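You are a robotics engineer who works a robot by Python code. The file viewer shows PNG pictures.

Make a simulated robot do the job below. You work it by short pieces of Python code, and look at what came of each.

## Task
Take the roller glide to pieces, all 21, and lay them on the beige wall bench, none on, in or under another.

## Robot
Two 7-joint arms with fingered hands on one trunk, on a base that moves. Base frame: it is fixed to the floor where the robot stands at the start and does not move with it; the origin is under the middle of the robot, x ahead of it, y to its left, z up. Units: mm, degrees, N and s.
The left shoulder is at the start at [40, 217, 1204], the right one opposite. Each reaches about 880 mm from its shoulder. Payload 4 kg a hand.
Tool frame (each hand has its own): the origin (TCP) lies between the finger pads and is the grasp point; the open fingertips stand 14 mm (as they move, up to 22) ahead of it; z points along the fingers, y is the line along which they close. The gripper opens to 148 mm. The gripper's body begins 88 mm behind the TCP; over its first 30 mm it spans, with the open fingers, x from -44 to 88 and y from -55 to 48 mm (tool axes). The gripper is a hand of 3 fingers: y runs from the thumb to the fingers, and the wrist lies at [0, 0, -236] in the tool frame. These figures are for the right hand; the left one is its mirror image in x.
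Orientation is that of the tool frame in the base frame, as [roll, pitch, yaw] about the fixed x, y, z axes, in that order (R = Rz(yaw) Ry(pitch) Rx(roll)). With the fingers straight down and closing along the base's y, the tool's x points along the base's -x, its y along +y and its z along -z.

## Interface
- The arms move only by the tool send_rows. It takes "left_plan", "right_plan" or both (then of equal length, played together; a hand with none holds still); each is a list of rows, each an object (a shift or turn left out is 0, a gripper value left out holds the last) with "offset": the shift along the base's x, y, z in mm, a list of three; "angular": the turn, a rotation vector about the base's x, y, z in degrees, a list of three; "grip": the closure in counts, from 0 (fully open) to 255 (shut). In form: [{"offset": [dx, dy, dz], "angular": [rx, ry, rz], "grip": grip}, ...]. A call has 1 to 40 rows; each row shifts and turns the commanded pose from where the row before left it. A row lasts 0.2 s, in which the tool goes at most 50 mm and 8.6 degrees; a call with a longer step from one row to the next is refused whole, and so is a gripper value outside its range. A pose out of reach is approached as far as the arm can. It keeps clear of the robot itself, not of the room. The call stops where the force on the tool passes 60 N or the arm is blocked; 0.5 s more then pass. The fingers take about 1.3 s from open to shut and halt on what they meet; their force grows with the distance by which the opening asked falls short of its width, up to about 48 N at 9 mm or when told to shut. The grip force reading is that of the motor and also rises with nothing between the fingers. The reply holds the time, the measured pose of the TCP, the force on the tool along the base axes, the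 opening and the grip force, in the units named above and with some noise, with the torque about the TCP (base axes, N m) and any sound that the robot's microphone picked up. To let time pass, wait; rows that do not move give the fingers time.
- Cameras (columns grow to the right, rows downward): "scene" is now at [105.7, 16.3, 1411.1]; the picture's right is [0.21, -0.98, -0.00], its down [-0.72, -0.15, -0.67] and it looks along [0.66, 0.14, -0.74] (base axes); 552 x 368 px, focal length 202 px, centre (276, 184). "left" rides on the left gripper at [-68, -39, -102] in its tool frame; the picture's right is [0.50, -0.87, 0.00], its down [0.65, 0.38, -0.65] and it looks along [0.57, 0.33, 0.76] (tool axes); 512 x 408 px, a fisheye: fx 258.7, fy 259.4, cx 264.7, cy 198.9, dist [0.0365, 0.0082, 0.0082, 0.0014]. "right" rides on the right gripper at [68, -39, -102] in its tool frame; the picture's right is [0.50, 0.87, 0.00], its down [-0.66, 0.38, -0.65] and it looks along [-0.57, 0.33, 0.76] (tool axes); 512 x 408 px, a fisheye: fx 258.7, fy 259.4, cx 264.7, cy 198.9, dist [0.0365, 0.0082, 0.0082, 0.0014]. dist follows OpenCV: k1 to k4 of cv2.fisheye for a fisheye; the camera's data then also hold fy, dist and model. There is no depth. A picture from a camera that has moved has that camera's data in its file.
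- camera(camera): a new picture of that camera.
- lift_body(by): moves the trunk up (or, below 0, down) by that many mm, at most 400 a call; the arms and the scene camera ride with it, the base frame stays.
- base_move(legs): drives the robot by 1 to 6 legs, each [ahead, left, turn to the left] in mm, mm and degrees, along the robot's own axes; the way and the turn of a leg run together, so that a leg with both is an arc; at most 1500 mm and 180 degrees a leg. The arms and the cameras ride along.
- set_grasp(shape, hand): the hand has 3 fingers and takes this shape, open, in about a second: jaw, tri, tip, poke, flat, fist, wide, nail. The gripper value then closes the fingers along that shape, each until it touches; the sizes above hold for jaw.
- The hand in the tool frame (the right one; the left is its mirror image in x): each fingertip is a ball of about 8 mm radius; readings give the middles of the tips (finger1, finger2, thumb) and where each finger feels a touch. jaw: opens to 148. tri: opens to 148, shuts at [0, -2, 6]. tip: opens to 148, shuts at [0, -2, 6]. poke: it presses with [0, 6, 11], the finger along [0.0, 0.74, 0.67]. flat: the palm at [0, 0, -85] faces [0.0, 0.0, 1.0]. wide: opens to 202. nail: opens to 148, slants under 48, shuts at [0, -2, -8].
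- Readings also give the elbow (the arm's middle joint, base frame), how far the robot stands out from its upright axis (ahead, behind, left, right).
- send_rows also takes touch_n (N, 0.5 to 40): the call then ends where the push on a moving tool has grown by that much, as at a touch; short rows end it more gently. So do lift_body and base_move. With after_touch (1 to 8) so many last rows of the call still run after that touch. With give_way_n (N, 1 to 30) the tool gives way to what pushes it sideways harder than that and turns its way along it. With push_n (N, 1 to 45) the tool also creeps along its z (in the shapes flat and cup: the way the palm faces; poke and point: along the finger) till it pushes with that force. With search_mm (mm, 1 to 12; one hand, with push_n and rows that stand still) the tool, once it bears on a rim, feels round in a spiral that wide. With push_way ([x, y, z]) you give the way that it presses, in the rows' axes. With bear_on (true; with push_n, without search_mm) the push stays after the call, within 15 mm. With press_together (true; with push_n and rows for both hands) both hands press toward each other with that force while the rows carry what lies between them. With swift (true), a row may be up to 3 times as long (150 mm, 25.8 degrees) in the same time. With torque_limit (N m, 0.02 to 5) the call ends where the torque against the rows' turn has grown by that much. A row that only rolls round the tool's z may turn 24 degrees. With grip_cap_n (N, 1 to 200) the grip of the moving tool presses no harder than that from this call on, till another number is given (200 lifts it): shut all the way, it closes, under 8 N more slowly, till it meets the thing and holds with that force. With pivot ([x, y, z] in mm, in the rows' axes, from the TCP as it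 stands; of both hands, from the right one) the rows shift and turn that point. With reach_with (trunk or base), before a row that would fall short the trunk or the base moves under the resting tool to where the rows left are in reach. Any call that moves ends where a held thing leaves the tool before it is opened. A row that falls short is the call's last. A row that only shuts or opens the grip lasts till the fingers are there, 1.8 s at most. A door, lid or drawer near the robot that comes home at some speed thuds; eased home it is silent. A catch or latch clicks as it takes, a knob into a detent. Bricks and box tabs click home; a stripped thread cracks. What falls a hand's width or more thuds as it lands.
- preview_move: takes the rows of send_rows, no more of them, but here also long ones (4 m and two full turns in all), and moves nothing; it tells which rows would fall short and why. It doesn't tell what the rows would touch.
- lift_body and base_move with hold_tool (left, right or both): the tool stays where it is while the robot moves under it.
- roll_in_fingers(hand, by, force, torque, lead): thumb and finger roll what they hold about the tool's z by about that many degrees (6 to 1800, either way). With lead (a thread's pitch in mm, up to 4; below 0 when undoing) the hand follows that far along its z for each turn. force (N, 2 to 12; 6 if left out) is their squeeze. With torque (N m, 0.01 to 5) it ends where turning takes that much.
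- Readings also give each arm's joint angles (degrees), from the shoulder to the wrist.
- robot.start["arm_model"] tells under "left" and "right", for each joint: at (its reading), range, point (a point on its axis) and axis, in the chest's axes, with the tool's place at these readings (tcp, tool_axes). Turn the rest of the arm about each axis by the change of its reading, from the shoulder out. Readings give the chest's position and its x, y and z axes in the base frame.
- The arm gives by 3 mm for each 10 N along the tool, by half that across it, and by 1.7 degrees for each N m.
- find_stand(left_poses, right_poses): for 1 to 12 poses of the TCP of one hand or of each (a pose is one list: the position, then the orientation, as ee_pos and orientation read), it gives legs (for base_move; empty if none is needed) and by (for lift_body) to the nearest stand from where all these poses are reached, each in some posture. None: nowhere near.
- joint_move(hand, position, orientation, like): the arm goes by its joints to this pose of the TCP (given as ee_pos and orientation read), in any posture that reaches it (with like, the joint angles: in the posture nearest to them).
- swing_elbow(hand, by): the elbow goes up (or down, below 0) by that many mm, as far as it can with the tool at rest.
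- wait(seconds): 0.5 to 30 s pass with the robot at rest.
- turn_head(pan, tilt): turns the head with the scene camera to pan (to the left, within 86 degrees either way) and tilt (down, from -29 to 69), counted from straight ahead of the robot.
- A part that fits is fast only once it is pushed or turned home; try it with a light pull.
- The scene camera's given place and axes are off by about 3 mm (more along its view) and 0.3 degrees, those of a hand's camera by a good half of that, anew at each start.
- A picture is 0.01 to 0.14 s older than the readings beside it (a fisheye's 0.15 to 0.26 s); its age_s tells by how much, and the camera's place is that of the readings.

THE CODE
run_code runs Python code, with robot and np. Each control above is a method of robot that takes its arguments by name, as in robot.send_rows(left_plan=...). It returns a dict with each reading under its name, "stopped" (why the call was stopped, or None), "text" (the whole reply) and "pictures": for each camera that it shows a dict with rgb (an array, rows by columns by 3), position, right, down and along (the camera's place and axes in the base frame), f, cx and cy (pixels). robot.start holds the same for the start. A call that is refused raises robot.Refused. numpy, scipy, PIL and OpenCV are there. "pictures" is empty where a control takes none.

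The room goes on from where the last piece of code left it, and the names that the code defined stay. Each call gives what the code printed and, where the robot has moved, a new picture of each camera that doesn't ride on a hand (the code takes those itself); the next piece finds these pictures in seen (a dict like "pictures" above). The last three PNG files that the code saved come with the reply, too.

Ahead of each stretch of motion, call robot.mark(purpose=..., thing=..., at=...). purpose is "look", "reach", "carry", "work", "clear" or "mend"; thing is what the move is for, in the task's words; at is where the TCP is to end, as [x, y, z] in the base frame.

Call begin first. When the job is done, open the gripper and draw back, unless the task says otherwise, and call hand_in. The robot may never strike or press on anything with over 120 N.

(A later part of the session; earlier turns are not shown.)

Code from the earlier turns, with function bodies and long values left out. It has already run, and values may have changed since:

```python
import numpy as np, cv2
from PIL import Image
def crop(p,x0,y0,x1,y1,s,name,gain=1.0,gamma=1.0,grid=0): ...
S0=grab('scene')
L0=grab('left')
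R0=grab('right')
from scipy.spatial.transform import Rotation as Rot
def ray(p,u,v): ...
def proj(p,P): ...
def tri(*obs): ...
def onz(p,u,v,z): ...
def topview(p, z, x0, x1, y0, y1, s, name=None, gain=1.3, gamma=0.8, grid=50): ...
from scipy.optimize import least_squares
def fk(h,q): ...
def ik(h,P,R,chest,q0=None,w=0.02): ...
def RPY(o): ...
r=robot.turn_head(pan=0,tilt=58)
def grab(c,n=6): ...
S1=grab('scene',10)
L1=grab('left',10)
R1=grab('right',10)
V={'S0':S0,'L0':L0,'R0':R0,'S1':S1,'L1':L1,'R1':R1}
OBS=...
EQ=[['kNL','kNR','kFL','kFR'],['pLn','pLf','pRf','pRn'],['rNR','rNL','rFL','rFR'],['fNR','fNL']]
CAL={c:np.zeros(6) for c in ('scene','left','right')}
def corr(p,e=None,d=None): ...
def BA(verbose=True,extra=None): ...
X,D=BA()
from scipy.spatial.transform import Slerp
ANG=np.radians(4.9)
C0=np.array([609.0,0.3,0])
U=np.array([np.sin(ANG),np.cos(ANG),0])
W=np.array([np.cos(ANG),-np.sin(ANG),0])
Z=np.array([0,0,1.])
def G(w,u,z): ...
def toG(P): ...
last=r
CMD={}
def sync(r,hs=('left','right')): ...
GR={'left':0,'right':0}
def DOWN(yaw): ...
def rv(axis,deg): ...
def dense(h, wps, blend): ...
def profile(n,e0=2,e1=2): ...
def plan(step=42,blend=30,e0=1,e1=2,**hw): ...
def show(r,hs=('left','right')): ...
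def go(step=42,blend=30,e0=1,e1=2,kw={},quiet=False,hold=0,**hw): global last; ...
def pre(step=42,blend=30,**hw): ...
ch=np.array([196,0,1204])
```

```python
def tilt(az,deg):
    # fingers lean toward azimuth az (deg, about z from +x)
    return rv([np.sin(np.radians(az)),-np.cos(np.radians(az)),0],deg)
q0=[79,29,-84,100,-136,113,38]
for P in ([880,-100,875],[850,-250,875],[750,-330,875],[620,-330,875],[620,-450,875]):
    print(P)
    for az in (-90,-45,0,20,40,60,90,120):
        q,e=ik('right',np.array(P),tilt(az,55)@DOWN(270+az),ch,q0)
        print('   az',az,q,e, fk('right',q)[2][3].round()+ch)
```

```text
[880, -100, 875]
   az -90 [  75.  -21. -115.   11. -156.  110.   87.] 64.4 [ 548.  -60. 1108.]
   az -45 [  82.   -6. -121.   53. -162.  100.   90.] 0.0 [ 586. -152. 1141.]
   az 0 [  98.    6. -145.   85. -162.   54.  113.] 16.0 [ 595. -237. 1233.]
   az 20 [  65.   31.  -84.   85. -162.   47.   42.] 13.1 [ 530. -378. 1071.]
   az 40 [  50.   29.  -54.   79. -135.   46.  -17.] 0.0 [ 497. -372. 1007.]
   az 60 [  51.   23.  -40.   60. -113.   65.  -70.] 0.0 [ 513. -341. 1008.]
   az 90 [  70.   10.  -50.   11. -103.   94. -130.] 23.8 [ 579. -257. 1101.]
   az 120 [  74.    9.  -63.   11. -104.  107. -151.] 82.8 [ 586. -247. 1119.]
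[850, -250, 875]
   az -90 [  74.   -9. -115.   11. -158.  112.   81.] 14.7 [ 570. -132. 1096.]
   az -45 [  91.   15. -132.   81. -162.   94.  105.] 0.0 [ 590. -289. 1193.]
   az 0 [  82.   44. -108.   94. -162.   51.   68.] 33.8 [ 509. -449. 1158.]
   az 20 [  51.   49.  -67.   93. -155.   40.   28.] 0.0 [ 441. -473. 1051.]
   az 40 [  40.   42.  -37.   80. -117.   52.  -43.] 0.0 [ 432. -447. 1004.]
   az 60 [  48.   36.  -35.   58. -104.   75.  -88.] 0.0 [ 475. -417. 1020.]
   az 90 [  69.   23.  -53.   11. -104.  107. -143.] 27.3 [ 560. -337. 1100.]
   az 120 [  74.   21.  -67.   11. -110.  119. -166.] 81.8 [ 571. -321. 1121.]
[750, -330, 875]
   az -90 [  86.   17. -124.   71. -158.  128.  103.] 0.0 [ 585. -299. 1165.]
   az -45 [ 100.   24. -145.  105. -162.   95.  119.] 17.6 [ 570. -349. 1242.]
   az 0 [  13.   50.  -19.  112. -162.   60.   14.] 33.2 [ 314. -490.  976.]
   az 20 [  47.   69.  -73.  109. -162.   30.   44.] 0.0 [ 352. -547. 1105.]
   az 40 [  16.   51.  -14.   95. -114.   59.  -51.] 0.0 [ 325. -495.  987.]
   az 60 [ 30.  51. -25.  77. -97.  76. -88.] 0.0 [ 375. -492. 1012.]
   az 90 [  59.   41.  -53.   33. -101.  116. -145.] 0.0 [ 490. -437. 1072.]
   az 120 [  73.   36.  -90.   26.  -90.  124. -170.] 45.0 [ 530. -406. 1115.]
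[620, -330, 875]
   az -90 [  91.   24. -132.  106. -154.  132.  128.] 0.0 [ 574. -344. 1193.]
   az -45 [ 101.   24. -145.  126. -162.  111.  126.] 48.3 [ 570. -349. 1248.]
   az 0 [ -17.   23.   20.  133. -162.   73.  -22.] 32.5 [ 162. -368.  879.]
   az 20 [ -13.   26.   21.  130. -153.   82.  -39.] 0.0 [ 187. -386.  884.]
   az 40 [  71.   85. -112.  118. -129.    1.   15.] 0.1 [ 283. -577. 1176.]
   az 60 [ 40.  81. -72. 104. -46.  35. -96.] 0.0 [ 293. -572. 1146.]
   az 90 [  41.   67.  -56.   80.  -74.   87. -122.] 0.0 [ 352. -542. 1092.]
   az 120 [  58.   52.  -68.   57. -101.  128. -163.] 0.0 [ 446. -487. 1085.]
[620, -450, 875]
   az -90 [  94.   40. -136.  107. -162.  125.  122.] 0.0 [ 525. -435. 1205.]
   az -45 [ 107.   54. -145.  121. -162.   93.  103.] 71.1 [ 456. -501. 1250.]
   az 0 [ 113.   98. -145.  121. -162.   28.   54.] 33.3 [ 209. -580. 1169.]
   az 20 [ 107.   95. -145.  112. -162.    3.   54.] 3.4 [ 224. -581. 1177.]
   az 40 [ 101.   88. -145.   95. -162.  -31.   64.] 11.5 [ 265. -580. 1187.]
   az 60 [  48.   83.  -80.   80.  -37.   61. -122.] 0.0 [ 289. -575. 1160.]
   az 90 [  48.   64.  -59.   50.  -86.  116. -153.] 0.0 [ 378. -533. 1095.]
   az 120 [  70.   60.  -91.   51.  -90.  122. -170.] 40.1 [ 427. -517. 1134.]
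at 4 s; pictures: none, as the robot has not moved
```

```python
robot.mark(purpose="reach",thing="knob of the near rail, right",at=(X['kNR']+[0,0,7]).round().tolist())
r=robot.set_grasp(shape='tip',hand='right'); show(r,('right',))
r=robot.set_grasp(shape='tip',hand='left'); show(r,('left',))
r=go(right=[(X['kNR']+[0,0,50],DOWN(205),150)],left=[(X['kFL']+[0,0,50],DOWN(265),150)])
R2=grab('right');L2=grab('left')
crop(R2,0,0,512,408,3,'a.png',1.4,0.75,20)
crop(L2,0,0,512,408,3,'b.png',1.4,0.75,20)
```

```text
t 4.7 stopped: None
  right [524.7, -183.2, 1153.9] [180.0, -0.2, 179.7] F [0.4, 0.1, -0.2] M [-0.03, -0.03, 0.02] gap 147.8 gf 0.0 q [105.2, 42.4, -67.1, 127.2, -112.5, 138.3, 129.4]
     tips [[70.8, 41.1, 6.4], [-70.7, 41.0, 5.6], [-0.5, -81.6, 5.8]] err [-0.1  0.   0.1]
t 5.6 stopped: None
  left [683.1, 86.2, 1174.4] [-179.9, 0.0, 180.0] F [-0.3, 0.6, 0.6] M [-0.01, 0.0, 0.01] gap 148.3 gf 0.0 q [117.3, 22.0, -93.8, 86.8, -106.5, 120.9, -65.7]
     tips [[-71.2, 41.6, 6.3], [70.8, 40.6, 6.4], [0.1, -81.8, 5.8]] err [-0.1  0.   0. ]
t 9.6 stopped: None
  right [517.6, -102.9, 956.8] [-180.0, -0.1, -155.0] F [-0.4, -0.5, 0.0] M [0.03, 0.01, -0.01] gap 61.1 gf 0.1 q [82.3, 30.4, -83.0, 136.5, -133.3, 119.8, 129.5]
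     tips [[32.5, 19.0, 5.9], [-33.0, 19.1, 6.2], [0.0, -37.7, 6.6]] err [ 0.4  0.8 -0.4]
  left [699.7, 105.0, 958.5] [179.7, 0.0, -95.3] F [0.3, 0.0, -0.7] M [0.0, 0.0, 0.01] gap 61.2 gf 0.0 q [88.0, 26.8, -88.1, 95.8, -127.8, 111.1, 27.7]
     tips [[-32.9, 19.1, 5.6], [32.6, 19.0, 6.2], [0.2, -37.4, 5.7]] err [-0.7  0.5  1.4]
   > left joints allow a turn about the tool's z of: [210.0, -170.0]
   > right joints allow a turn about the tool's z of: [70.0, -320.0]
at 10 s; pictures: scene, a.png, b.png
```

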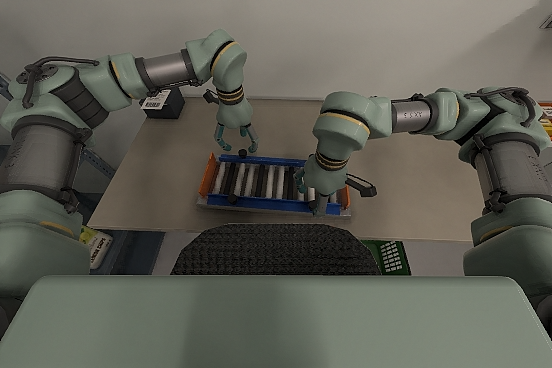

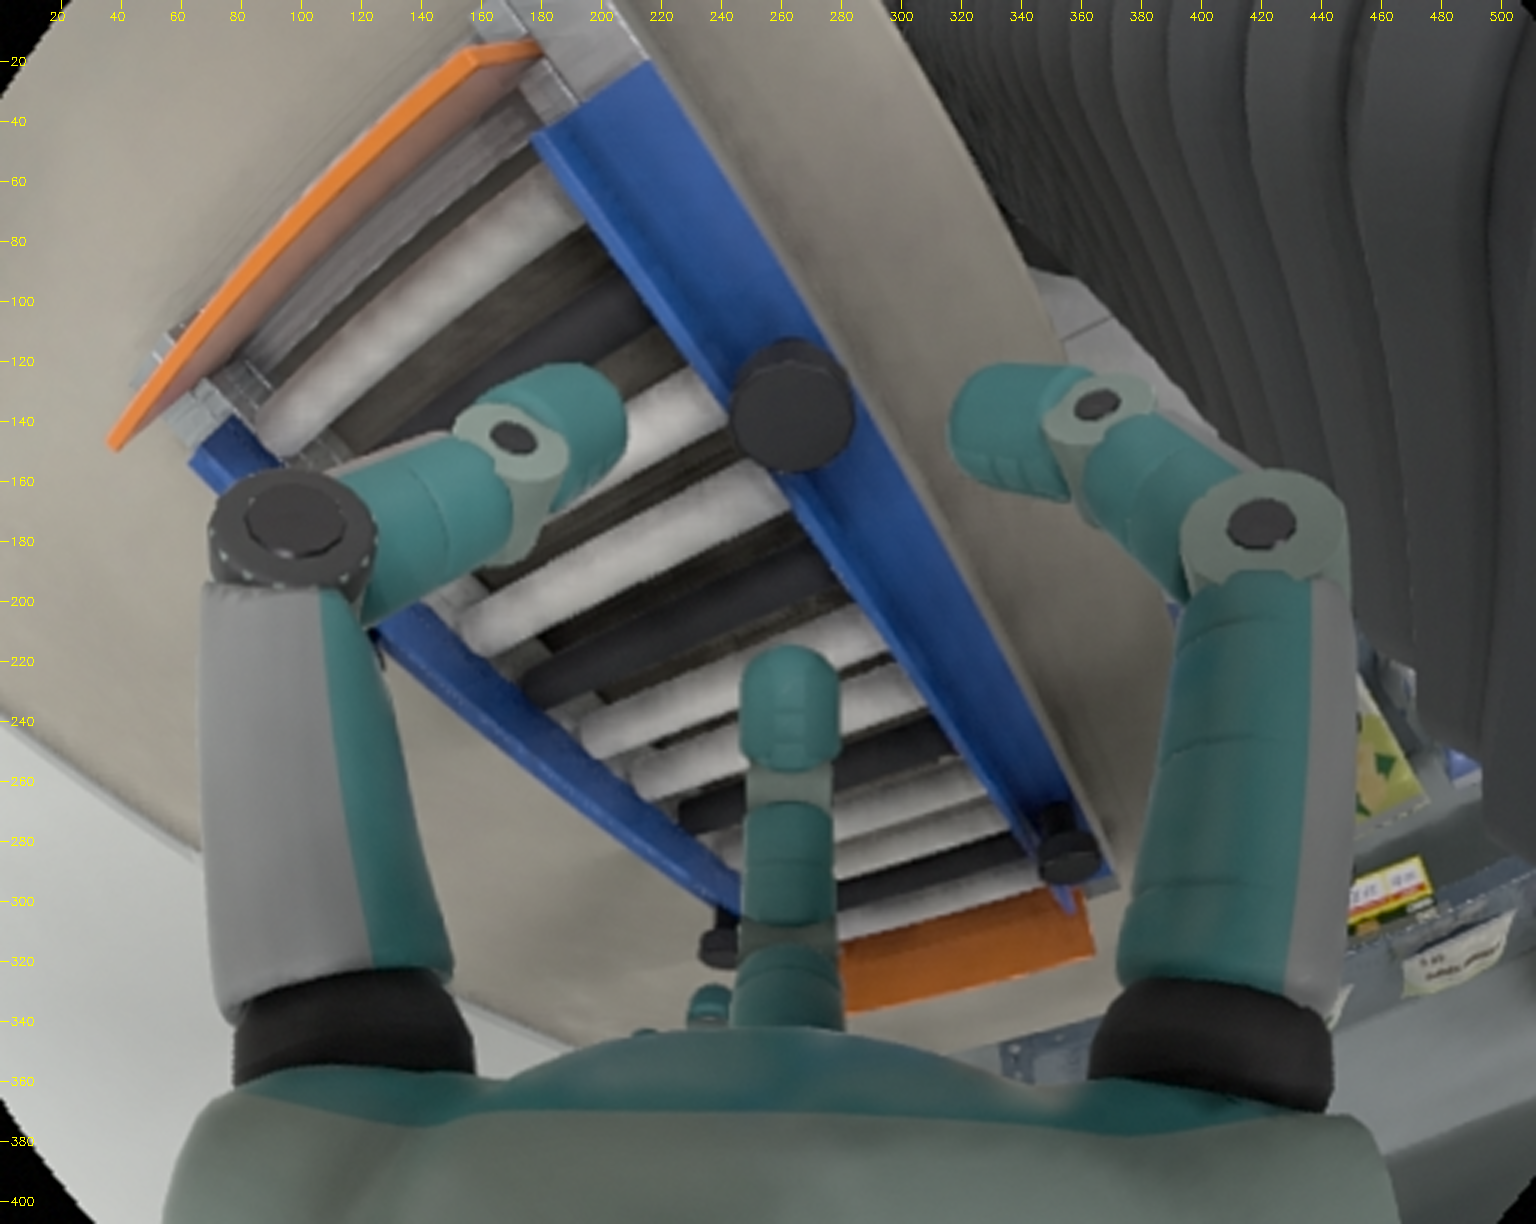

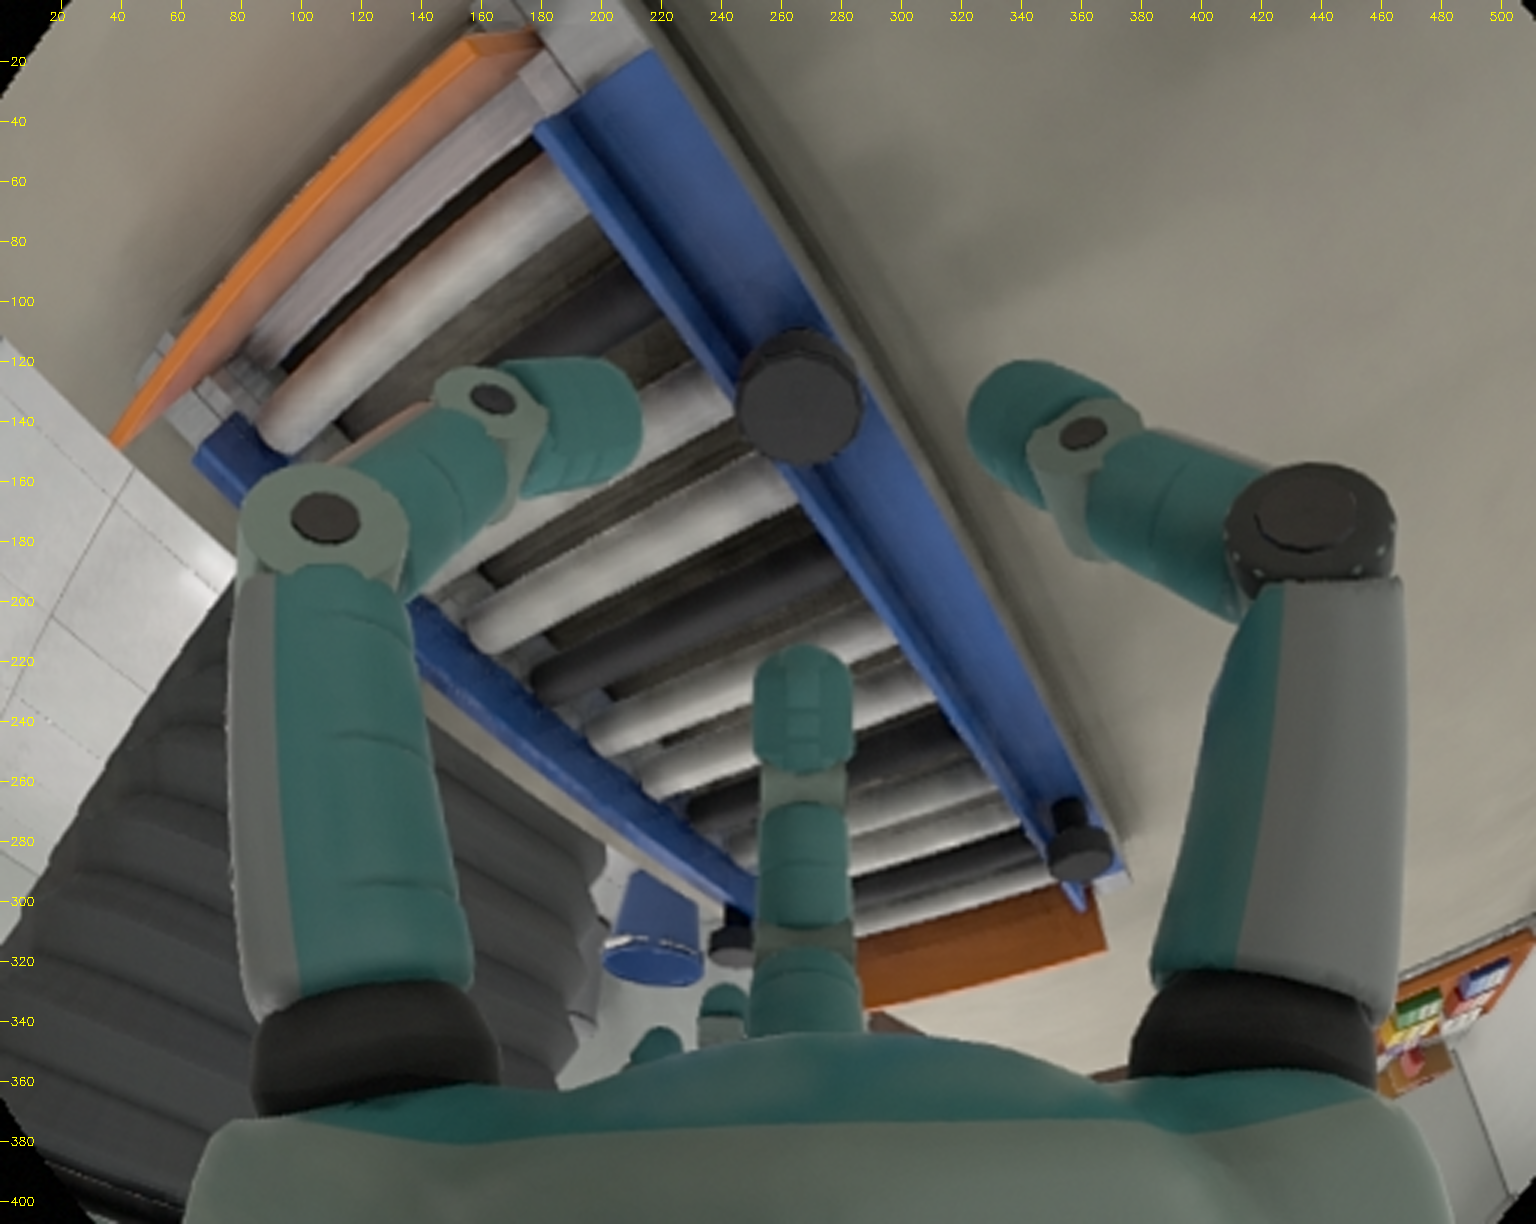

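```python
def overlay(p,lines,x0,y0,x1,y1,s,name,gain=1.6,gamma=0.7,grid=10):
    im=crop(p,x0,y0,x1,y1,s,name,gain,gamma,grid); q=corr(p)
    for ln in lines:
        uv=proj(q,np.array(ln)); pts=((uv-[x0,y0]+0.5)*s)
        for a in pts: cv2.circle(im,(int(a[0]),int(a[1])),1,(255,40,40),-1)
    Image.fromarray(im).save(name)
def circ(c,r,n=30): a=np.linspace(0,2*np.pi,n); return np.array(c)+r*np.stack([np.cos(a),np.sin(a),0*a],-1)
def seg(a,b,n=20): return np.linspace(a,b,n)
for p,k,nm in ((R2,'kNR','a.png'),(L2,'kFL','b.png')):
    c=X[k]
    overlay(p,[circ(c+[0,0,5],13),circ(c+[0,0,-5],13)],140,0,330,180,7,nm)
crop(R2,320,250,390,330,12,'c.png',1.8,0.6,10)
```

```text
at 10 s; pictures: a.png, b.png, c.png
```

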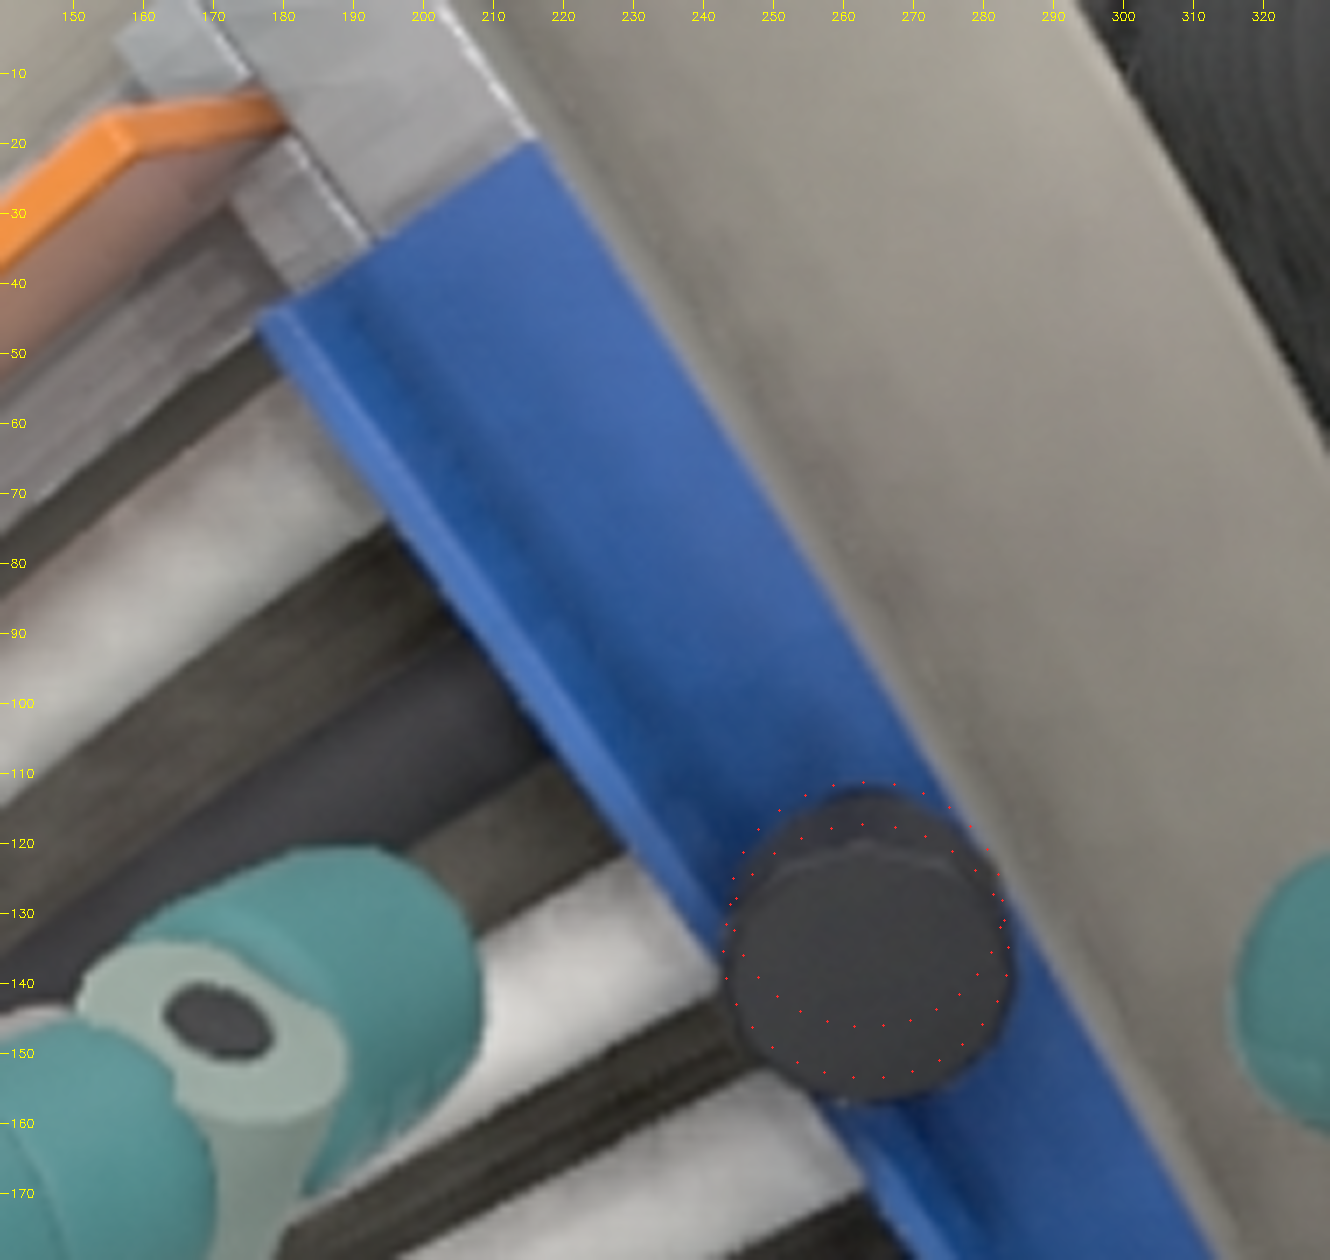

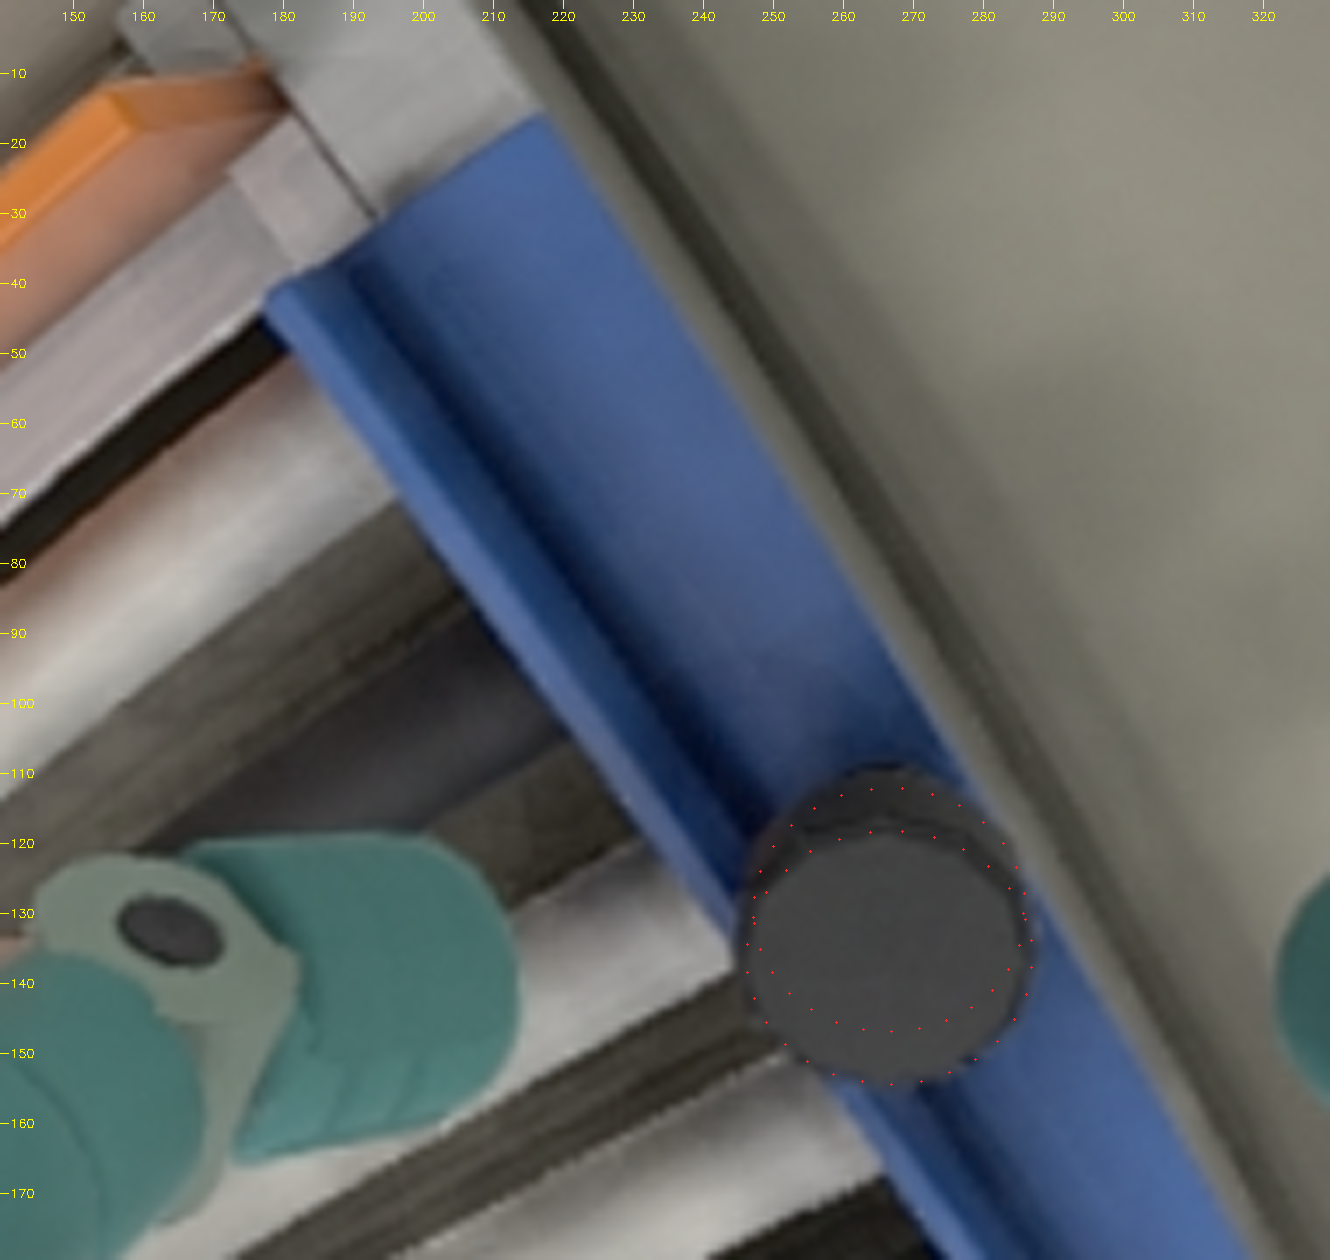

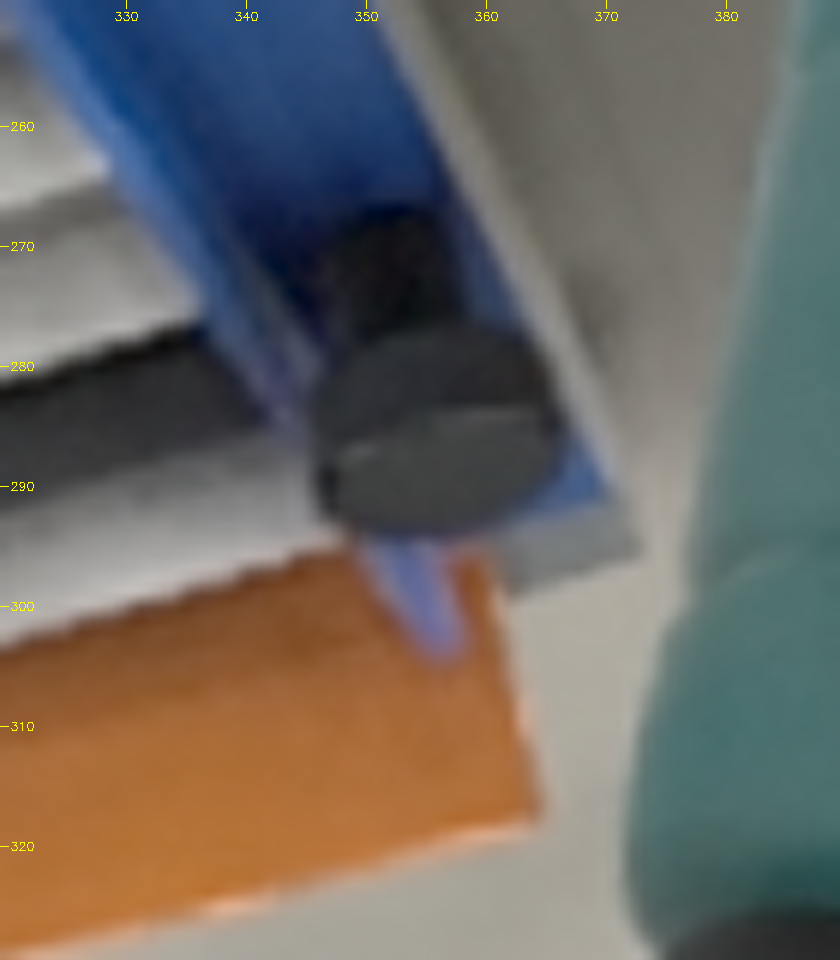

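```python
V.update(R2=R2,L2=L2)
OBS['kNR']['R2']=(263.7,134.5); OBS['kNL']['R2']=(355.7,285.3); OBS['rNR']['R2']=(216.3,19.5); OBS['pRn']['R2']=(156.5,18.5); OBS['pRf']['R2']=(37,149); OBS['pLn']['R2']=(364.5,318)
OBS['kFL']['L2']=(266,131.7); OBS['kFR']['L2']=(359.3,283); OBS['rFL']['L2']=(216.7,15.5); OBS['pLf']['L2']=(156.5,16); OBS['pLn']['L2']=(38,148.5); OBS['pRf']['L2']=(368,315.5)
OBS['lNR']=dict(R2=(177.7,45),R0=(209,167),S1=(341,203.7),R1=(264.3,67.7),L1=(452,84))
OBS['lNL']=dict(R2=(356.3,304),R0=(358,246.5),L0=(179,67),S1=(207,193),L1=(246.3,158.5),L2=(65,153))
OBS['lFL']=dict(L2=(179,41.5),L1=(206,93),S1=(218.7,156.3),R0=(319,273.5))
OBS['lFR']=dict(R2=(63.5,153.5),S1=(336.3,165.5),R1=(214,138.3))
EQ.append(['lNR','lNL','lFL','lFR'])
X,D=BA()
for n in X: print(n,toG(X[n]))
print({v:np.round(d,2).tolist() for v,d in D.items()})
```

```text
kNL [535.6 119.8 908.2] {'S0': [-0.2, 0.2], 'R0': [0.0, -0.0], 'L0': [0.1, -0.2], 'S1': [0.0, 0.1], 'L1': [-0.1, 0.2], 'R2': [-0.1, -0.1]}
kNR [ 515.6 -103.3  908.2] {'S0': [0.3, 0.1], 'R0': [0.1, -0.5], 'S1': [0.1, 0.8], 'R1': [-0.4, -0.2], 'R2': [-0.0, 0.5]}
kFL [699.6 105.9 908. ] {'S0': [-0.2, -0.0], 'R0': [0.2, -0.0], 'S1': [0.0, 0.1], 'L1': [-0.6, -0.1], 'R1': [0.0, 0.1], 'L2': [0.0, 0.3]}
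kFR [ 680.4 -117.6  908.2] {'S0': [-0.0, 0.3], 'R0': [0.3, -0.4], 'S1': [0.1, 0.1], 'L1': [-0.3, 0.0], 'R1': [-0.4, 0.2], 'L2': [0.1, 0.2]}
pLn [554.  213.  916.4] {'S0': [0.3, -0.3], 'R0': [-0.2, 0.2], 'L0': [0.1, -0.7], 'S1': [0.2, 0.1], 'L1': [0.1, -0.2], 'R2': [0.4, -0.7], 'L2': [-0.7, -0.1]}
pLf [697.2 200.9 916.3] {'S0': [-0.2, 0.2], 'R0': [-0.4, 0.2], 'S1': [-0.3, 0.1], 'L1': [0.6, -0.1], 'R1': [-0.2, 0.1], 'L2': [-0.1, -0.1]}
pRf [ 661.8 -210.8  916.3] {'S0': [0.0, 0.2], 'R0': [0.1, 0.2], 'S1': [0.3, 0.3], 'R1': [0.1, -0.4], 'R2': [-0.0, 0.2], 'L2': [0.2, -0.1]}
pRn [ 517.4 -198.8  916.2] {'S0': [0.6, -0.8], 'S1': [0.2, -1.2], 'L1': [-0.4, 0.2], 'R1': [-0.0, -0.0], 'R2': [0.1, -0.1]}
fNR [ 496.3 -211.4  879.6] {'S0': [-0.0, 0.2], 'R0': [-0.1, 0.1], 'S1': [0.1, 0.4], 'R1': [0.0, 0.2]}
fNL [534.4 226.7 879.6] {'S0': [0.5, 0.2], 'L0': [-0.4, 0.4], 'S1': [0.6, -0.0]}
rNR [ 498.7 -179.5  883.1] {'S0': [-0.3, -0.1], 'R0': [0.2, 0.5], 'S1': [-0.1, 0.1], 'R1': [0.1, -0.7], 'L1': [-0.2, -0.6], 'R2': [-0.0, -0.1]}
rNL [531.7 197.8 882.9] {'S0': [-0.2, -0.0], 'R0': [0.4, 0.2], 'L0': [-0.0, -0.2], 'S1': [-0.5, -0.4], 'L1': [0.7, -0.2]}
rFL [716.1 182.1 883. ] {'L1': [-0.5, -0.5], 'R1': [0.0, -0.0], 'S1': [-0.2, 0.1], 'L2': [-0.1, 0.2]}
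rFR [ 683.5 -195.2  883. ] {'R1': [-0.1, 0.0], 'S1': [-0.1, 0.1]}
bNL [478.7 537.7 851.3] {'S0': [-0.2, -0.2], 'L1': [0.1, 0.4], 'R1': [-0.7, -0.2]}
lNR [ 524.1 -181.6  899.6] {'R2': [-0.5, 0.1], 'R0': [0.1, 0.1], 'S1': [-0.8, 0.0], 'R1': [0.3, -0.2], 'L1': [0.6, 1.0]}
lNL [557.1 193.8 900.3] {'R2': [0.6, 0.5], 'R0': [-0.4, -0.3], 'L0': [0.0, 0.4], 'S1': [0.3, -0.1], 'L1': [0.8, 1.5], 'L2': [1.5, -2.0]}
lFL [691.6 183.6 899.7] {'L2': [-0.1, 0.3], 'L1': [-0.7, -0.3], 'S1': [-0.7, 0.0], 'R0': [-0.4, 0.3]}
lFR [ 661.4 -193.   900. ] {'R2': [0.1, -1.1], 'S1': [0.3, -1.4], 'R1': [0.8, 2.8]}
{'scene': [0.73, 1.19, -10.67, -0.18, -0.01, -0.19], 'left': [-2.36, -0.28, 0.93, -0.28, 0.04, 0.17], 'right': [0.77, -0.59, -0.48, -0.12, -0.11, 0.0]}
kNL [-83.4 112.8 908.2]
kNR [ -84.2 -111.2  908.2]
kFL [ 81.2 112.9 908. ]
kFR [  81.2 -111.4  908.2]
pLn [-73.  207.2 916.4]
pLf [ 70.7 207.4 916.3]
pRf [  70.7 -205.8  916.3]
pRn [ -74.3 -206.2  916.2]
fNR [ -94.2 -220.5  879.6]
fNL [-93.7 219.2 879.6]
rNR [ -94.6 -188.5  883.1]
rNL [-93.8 190.2 882.9]
rFL [ 91.2 190.3 883. ]
rFR [  90.9 -188.4  883. ]
bNL [-175.7  524.3  851.3]
lNR [ -69.1 -188.5  899.6]
lNL [-68.2 188.4 900.3]
lFL [ 66.6 189.7 899.7]
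lFR [  68.7 -188.1  900. ]
{'L0': [-0.23, -0.27, -0.26, 0.02, -0.02, -0.01], 'L1': [-0.11, 0.47, 0.04, -0.06, 0.0, -0.02], 'L2': [-0.05, -0.25, 0.32, -0.0, 0.03, 0.06], 'R0': [0.13, 0.66, 0.37, -0.06, -0.0, 0.03], 'R1': [-0.02, -0.14, 0.29, 0.01, -0.06, -0.01], 'R2': [0.04, -0.63, -0.78, 0.03, 0.04, -0.02], 'S0': [0.17, 0.07, -0.15, -0.02, 0.01, 0.0], 'S1': [-0.12, 0.02, -0.11, 0.0, -0.01, -0.01]}
at 10 s; pictures: none, as the robot has not moved
```

```python
K={k:X[k].copy() for k in ('kNR','kFL','kNL','kFR')}
robot.mark(purpose="reach",thing="rail knobs, near right and far left",at=[516,-103,916])
r=go(step=12,right=[([515.8,-103.3,916],None,184)],left=[([699.8,105.7,916],None,184)])
R3=grab('right',4)
robot.mark(purpose="work",thing="knob of the near rail, right",at=[516,-103,918])
r=robot.roll_in_fingers(hand='right',by=-360,lead=-1.25); last=r
print(r['text'])
R4=grab('right',4)
crop(R3,160,90,370,290,5,'a.png',1.6,0.7,10)
crop(R4,160,90,370,290,5,'b.png',1.6,0.7,10)
```

```text
t 11.1 stopped: None
  right [514.3, -102.6, 917.9] [-180.0, -0.1, -155.0] F [0.3, 0.0, 0.7] M [0.02, 0.0, 0.0] gap 39.8 gf 0.0 q [77.9, 30.7, -87.2, 135.9, -139.1, 117.0, 130.0]
     tips [[23.9, 13.5, 5.9], [-24.1, 13.9, 6.3], [-0.1, -28.1, 5.8]] err [-1.5  0.7  1.9]
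  left [698.9, 107.3, 917.9] [179.6, 0.0, -95.2] F [-0.7, -0.3, 0.4] M [0.0, 0.01, 0.01] gap 39.4 gf 0.1 q [83.7, 27.0, -89.2, 95.6, -130.0, 107.4, 29.2]
     tips [[-24.1, 14.0, 6.3], [24.0, 14.6, 5.7], [-0.3, -28.0, 6.5]] err [-0.9  1.6  1.9]
   > left joints allow a turn about the tool's z of: [210.0, -160.0]
   > right joints allow a turn about the tool's z of: [60.0, -340.0]
clock: 35.6
left_ee_pos: [698.9, 107.3, 918.1]
left_orientation: [179.8, 0.0, -95.3]
left_contact_force: [0.4, 0.8, 0.2]
left_mean force: [-0.07, -0.2, 0.02]
left_moment: [0.03, 0.04, 0.01]
left_finger_gap: 40.3
left_gripper_force: 0.0
left_shape: tip
left_fingertips: [[-24.1, 14.0, 6.3], [24.0, 14.6, 5.7], [-0.4, -29.8, 6.4]]
left_joint angles: [83.7, 27.0, -89.2, 95.7, -130.0, 107.4, 29.2]
left_elbow: [567.8, 357.4, 1166.5]
right_ee_pos: [517.0, -102.0, 919.8]
right_orientation: [-180.0, -0.1, 25.1]
right_contact_force: [-0.4, -0.3, 0.1]
right_mean force: [-0.18, 0.14, 0.12]
right_moment: [0.02, -0.01, -0.02]
right_finger_gap: 32.4
right_gripper_force: 0.1
right_shape: tip
right_fingertips: [[21.2, 11.9, 6.0], [-21.1, 11.7, 4.7], [0.0, -23.6, 6.3]]
right_joint angles: [99.2, 27.6, -111.9, 135.7, -122.2, 85.4, -32.0]
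right_elbow: [562.5, -363.6, 1248.1]
trunk travel left (down, up): [-375.0, 131.0]
robot x, y, heading: [189.9, 1.9, -0.1]
stands out: [580.0, 276.0, 419.0, 433.0]
chest position: [194.2, 1.1, 1205.4]
chest axes: [[1.0, -0.0014, -0.0047], [0.0014, 1.0, 0.0], [0.0047, 0.0, 1.0]]
head pan, tilt: [0.0, 58.0]
fingers rolled: -360.0
strokes: 3
at 36 s; pictures: scene, a.png, b.png
```

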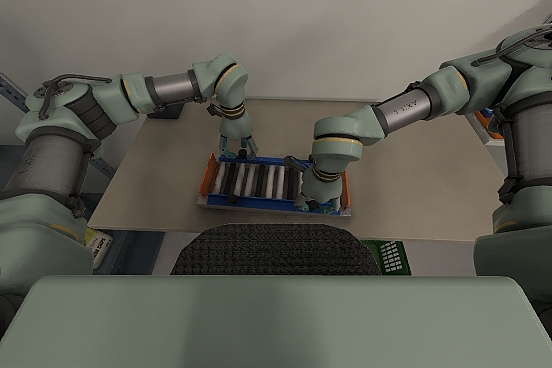

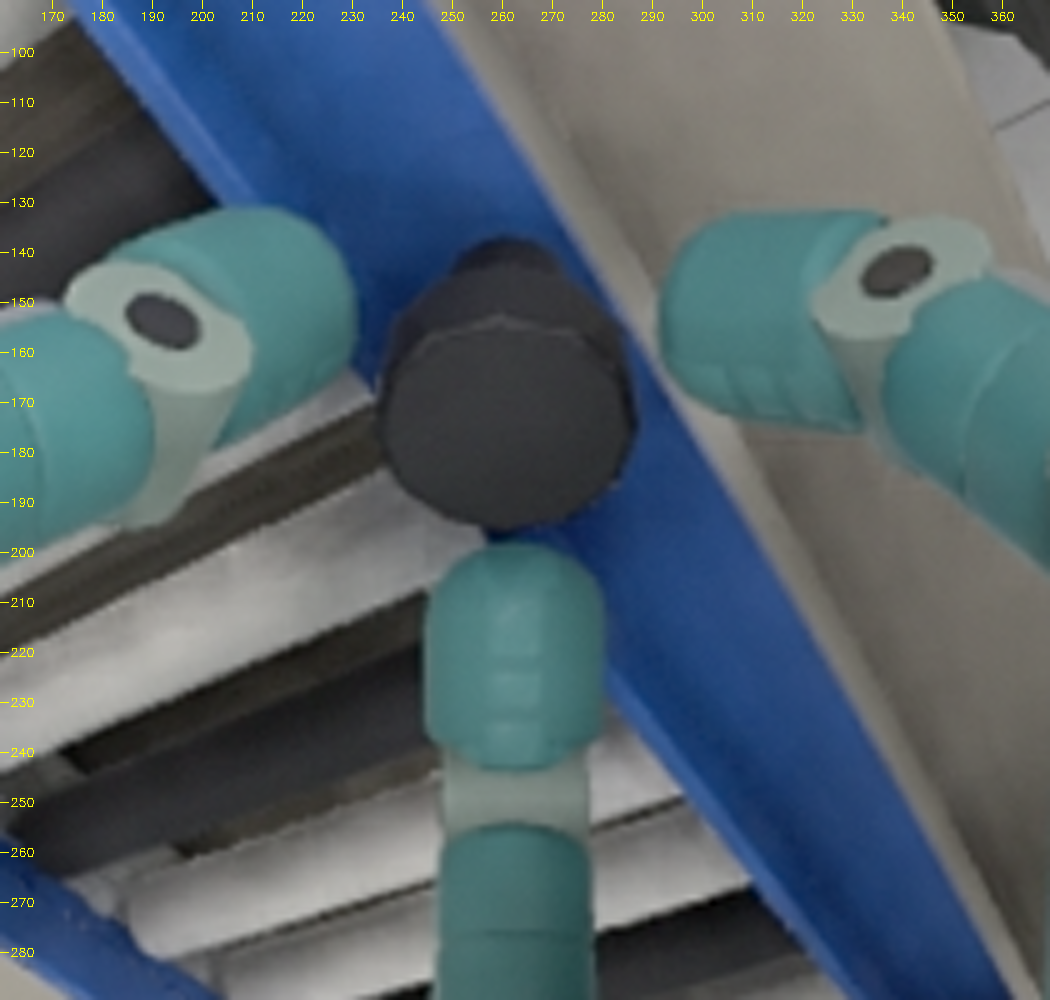

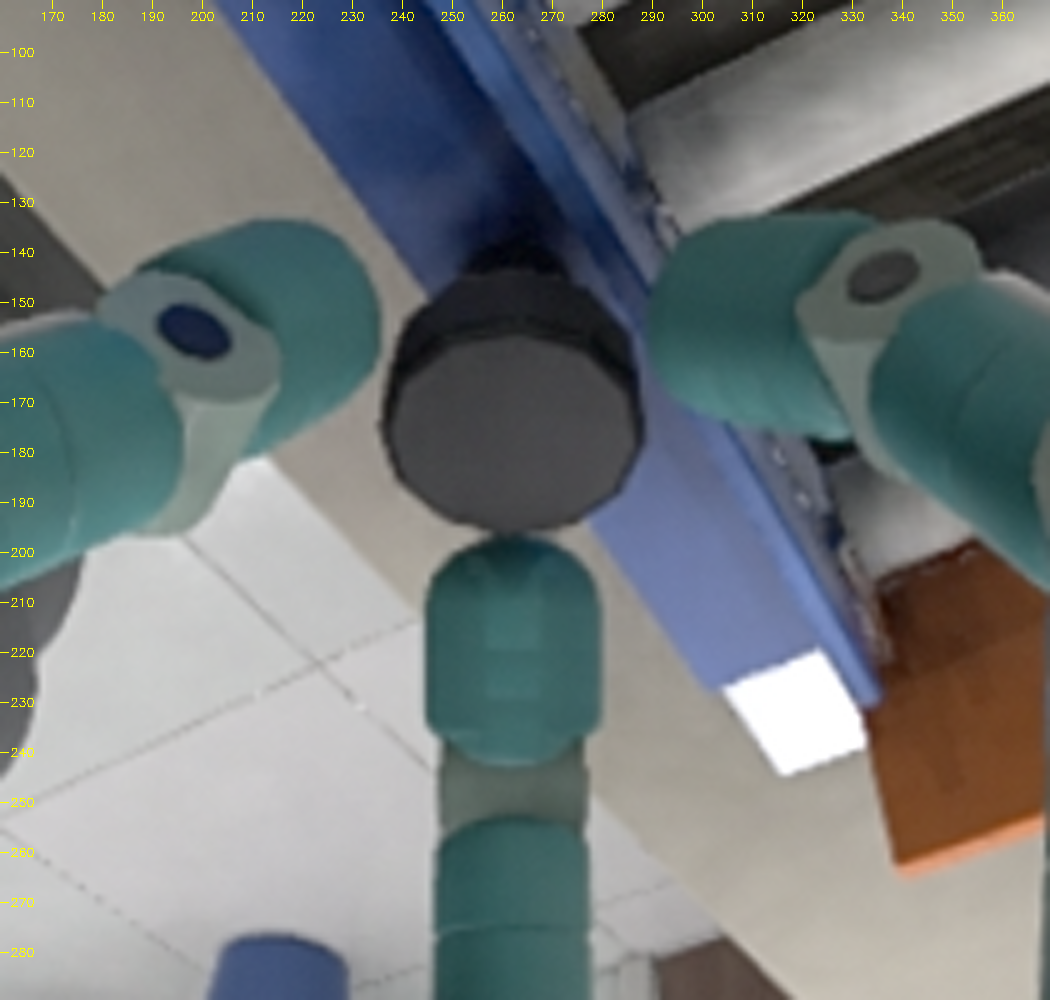

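```python
import time
def knobz(p,u,v,xy):
    o,d=ray(corr(p),u,v); t=((np.array(xy[:2])-o[:2])@d[:2])/(d[:2]@d[:2]); return np.round(o+t*d,1)
print(knobz(R3,261,174.5,K['kNR']),knobz(R4,262.2,176.3,K['kNR']))
t0=time.time()
r=robot.roll_in_fingers(hand='right',by=-900,lead=-1.5); last=r; sync(r,('right',))
show(r,('right',)); print(time.time()-t0)
R5=grab('right',4)
crop(R5,160,90,370,290,5,'a.png',1.6,0.7,10)
```

```text
[ 515.  -102.8  912.4] [ 515.3 -103.   913.3]
t 97.9 stopped: None
  right [516.9, -102.4, 922.0] [179.9, -0.2, 165.0] F [0.3, -0.5, -0.4] M [0.0, 0.02, -0.01] gap 32.9 gf 0.0 q [111.2, 22.1, -125.9, 135.6, -113.7, 66.7, -164.3]
     tips [[21.5, 11.9, 6.2], [-20.8, 11.8, 6.2], [-1.5, -24.9, 5.8]] err [0. 0. 0.]
   > left_mean force: [0.25, -0.08, -0.07]
   > right_mean force: [-0.55, 0.0, -0.25]
   > fingers rolled: -860.0
   > strokes: 6
177.92491102218628
at 98 s; pictures: scene, a.png
```

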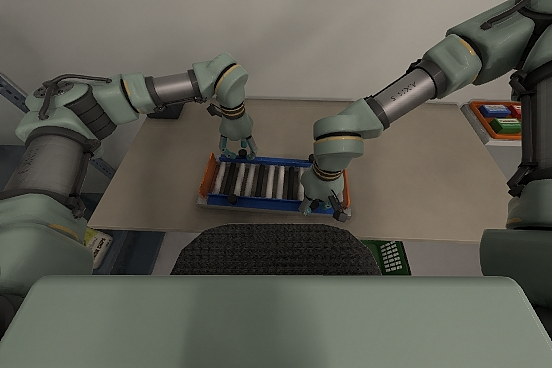

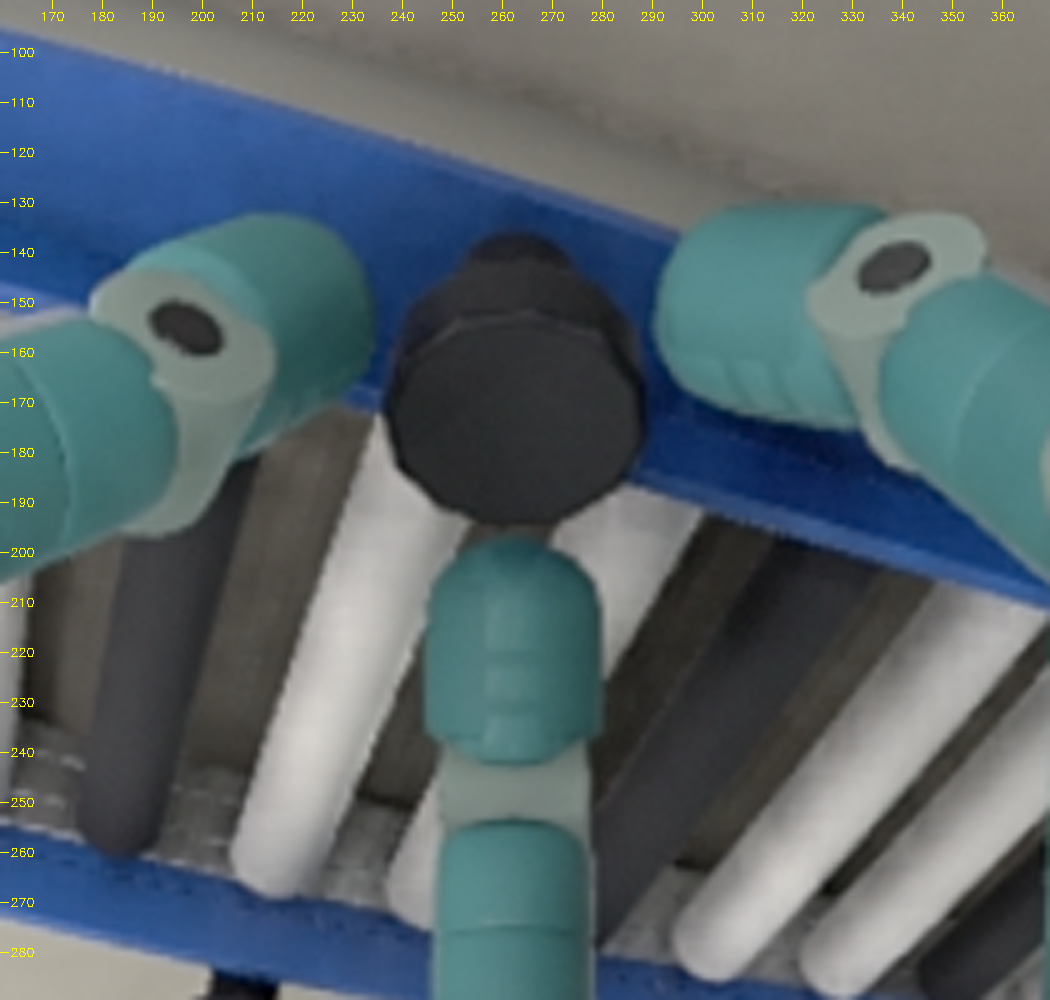

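```python
print(knobz(R5,262.7,173,K['kNR']))
t0=time.time()
r=robot.roll_in_fingers(hand='right',by=-1440,lead=-1.25); last=r; sync(r,('right',))
show(r,('right',)); print(time.time()-t0)
R6=grab('right',4); L6=grab('left',4)
crop(R6,160,90,370,290,5,'a.png',1.6,0.7,10)
crop(L6,200,270,340,360,8,'b.png',1.6,0.7,10)
```

```text
[ 515.6 -103.2  915.4]
t 128.0 stopped: it has come off its thread and is still held
  right [516.8, -102.0, 926.9] [-179.5, -0.4, 154.8] F [0.2, -0.1, -0.6] M [0.01, 0.01, 0.03] gap 21.4 gf 8.8 q [110.0, 23.2, -123.1, 135.3, -113.2, 70.4, -156.7]
     tips [[15.8, 9.3, 6.0], [-15.8, 9.5, 6.5], [0.0, -18.0, 7.0]] err [0. 0. 0.]
   > right_touch: [[11.9, 7.0, 6.4], [-10.9, 7.5, 6.2], [1.7, -12.6, 5.9]]
   > fingers rolled: -350.0
   > strokes: 3
   > stopped: it has come off its thread and is still held
88.04467010498047
at 128 s; pictures: scene, a.png, b.png
```

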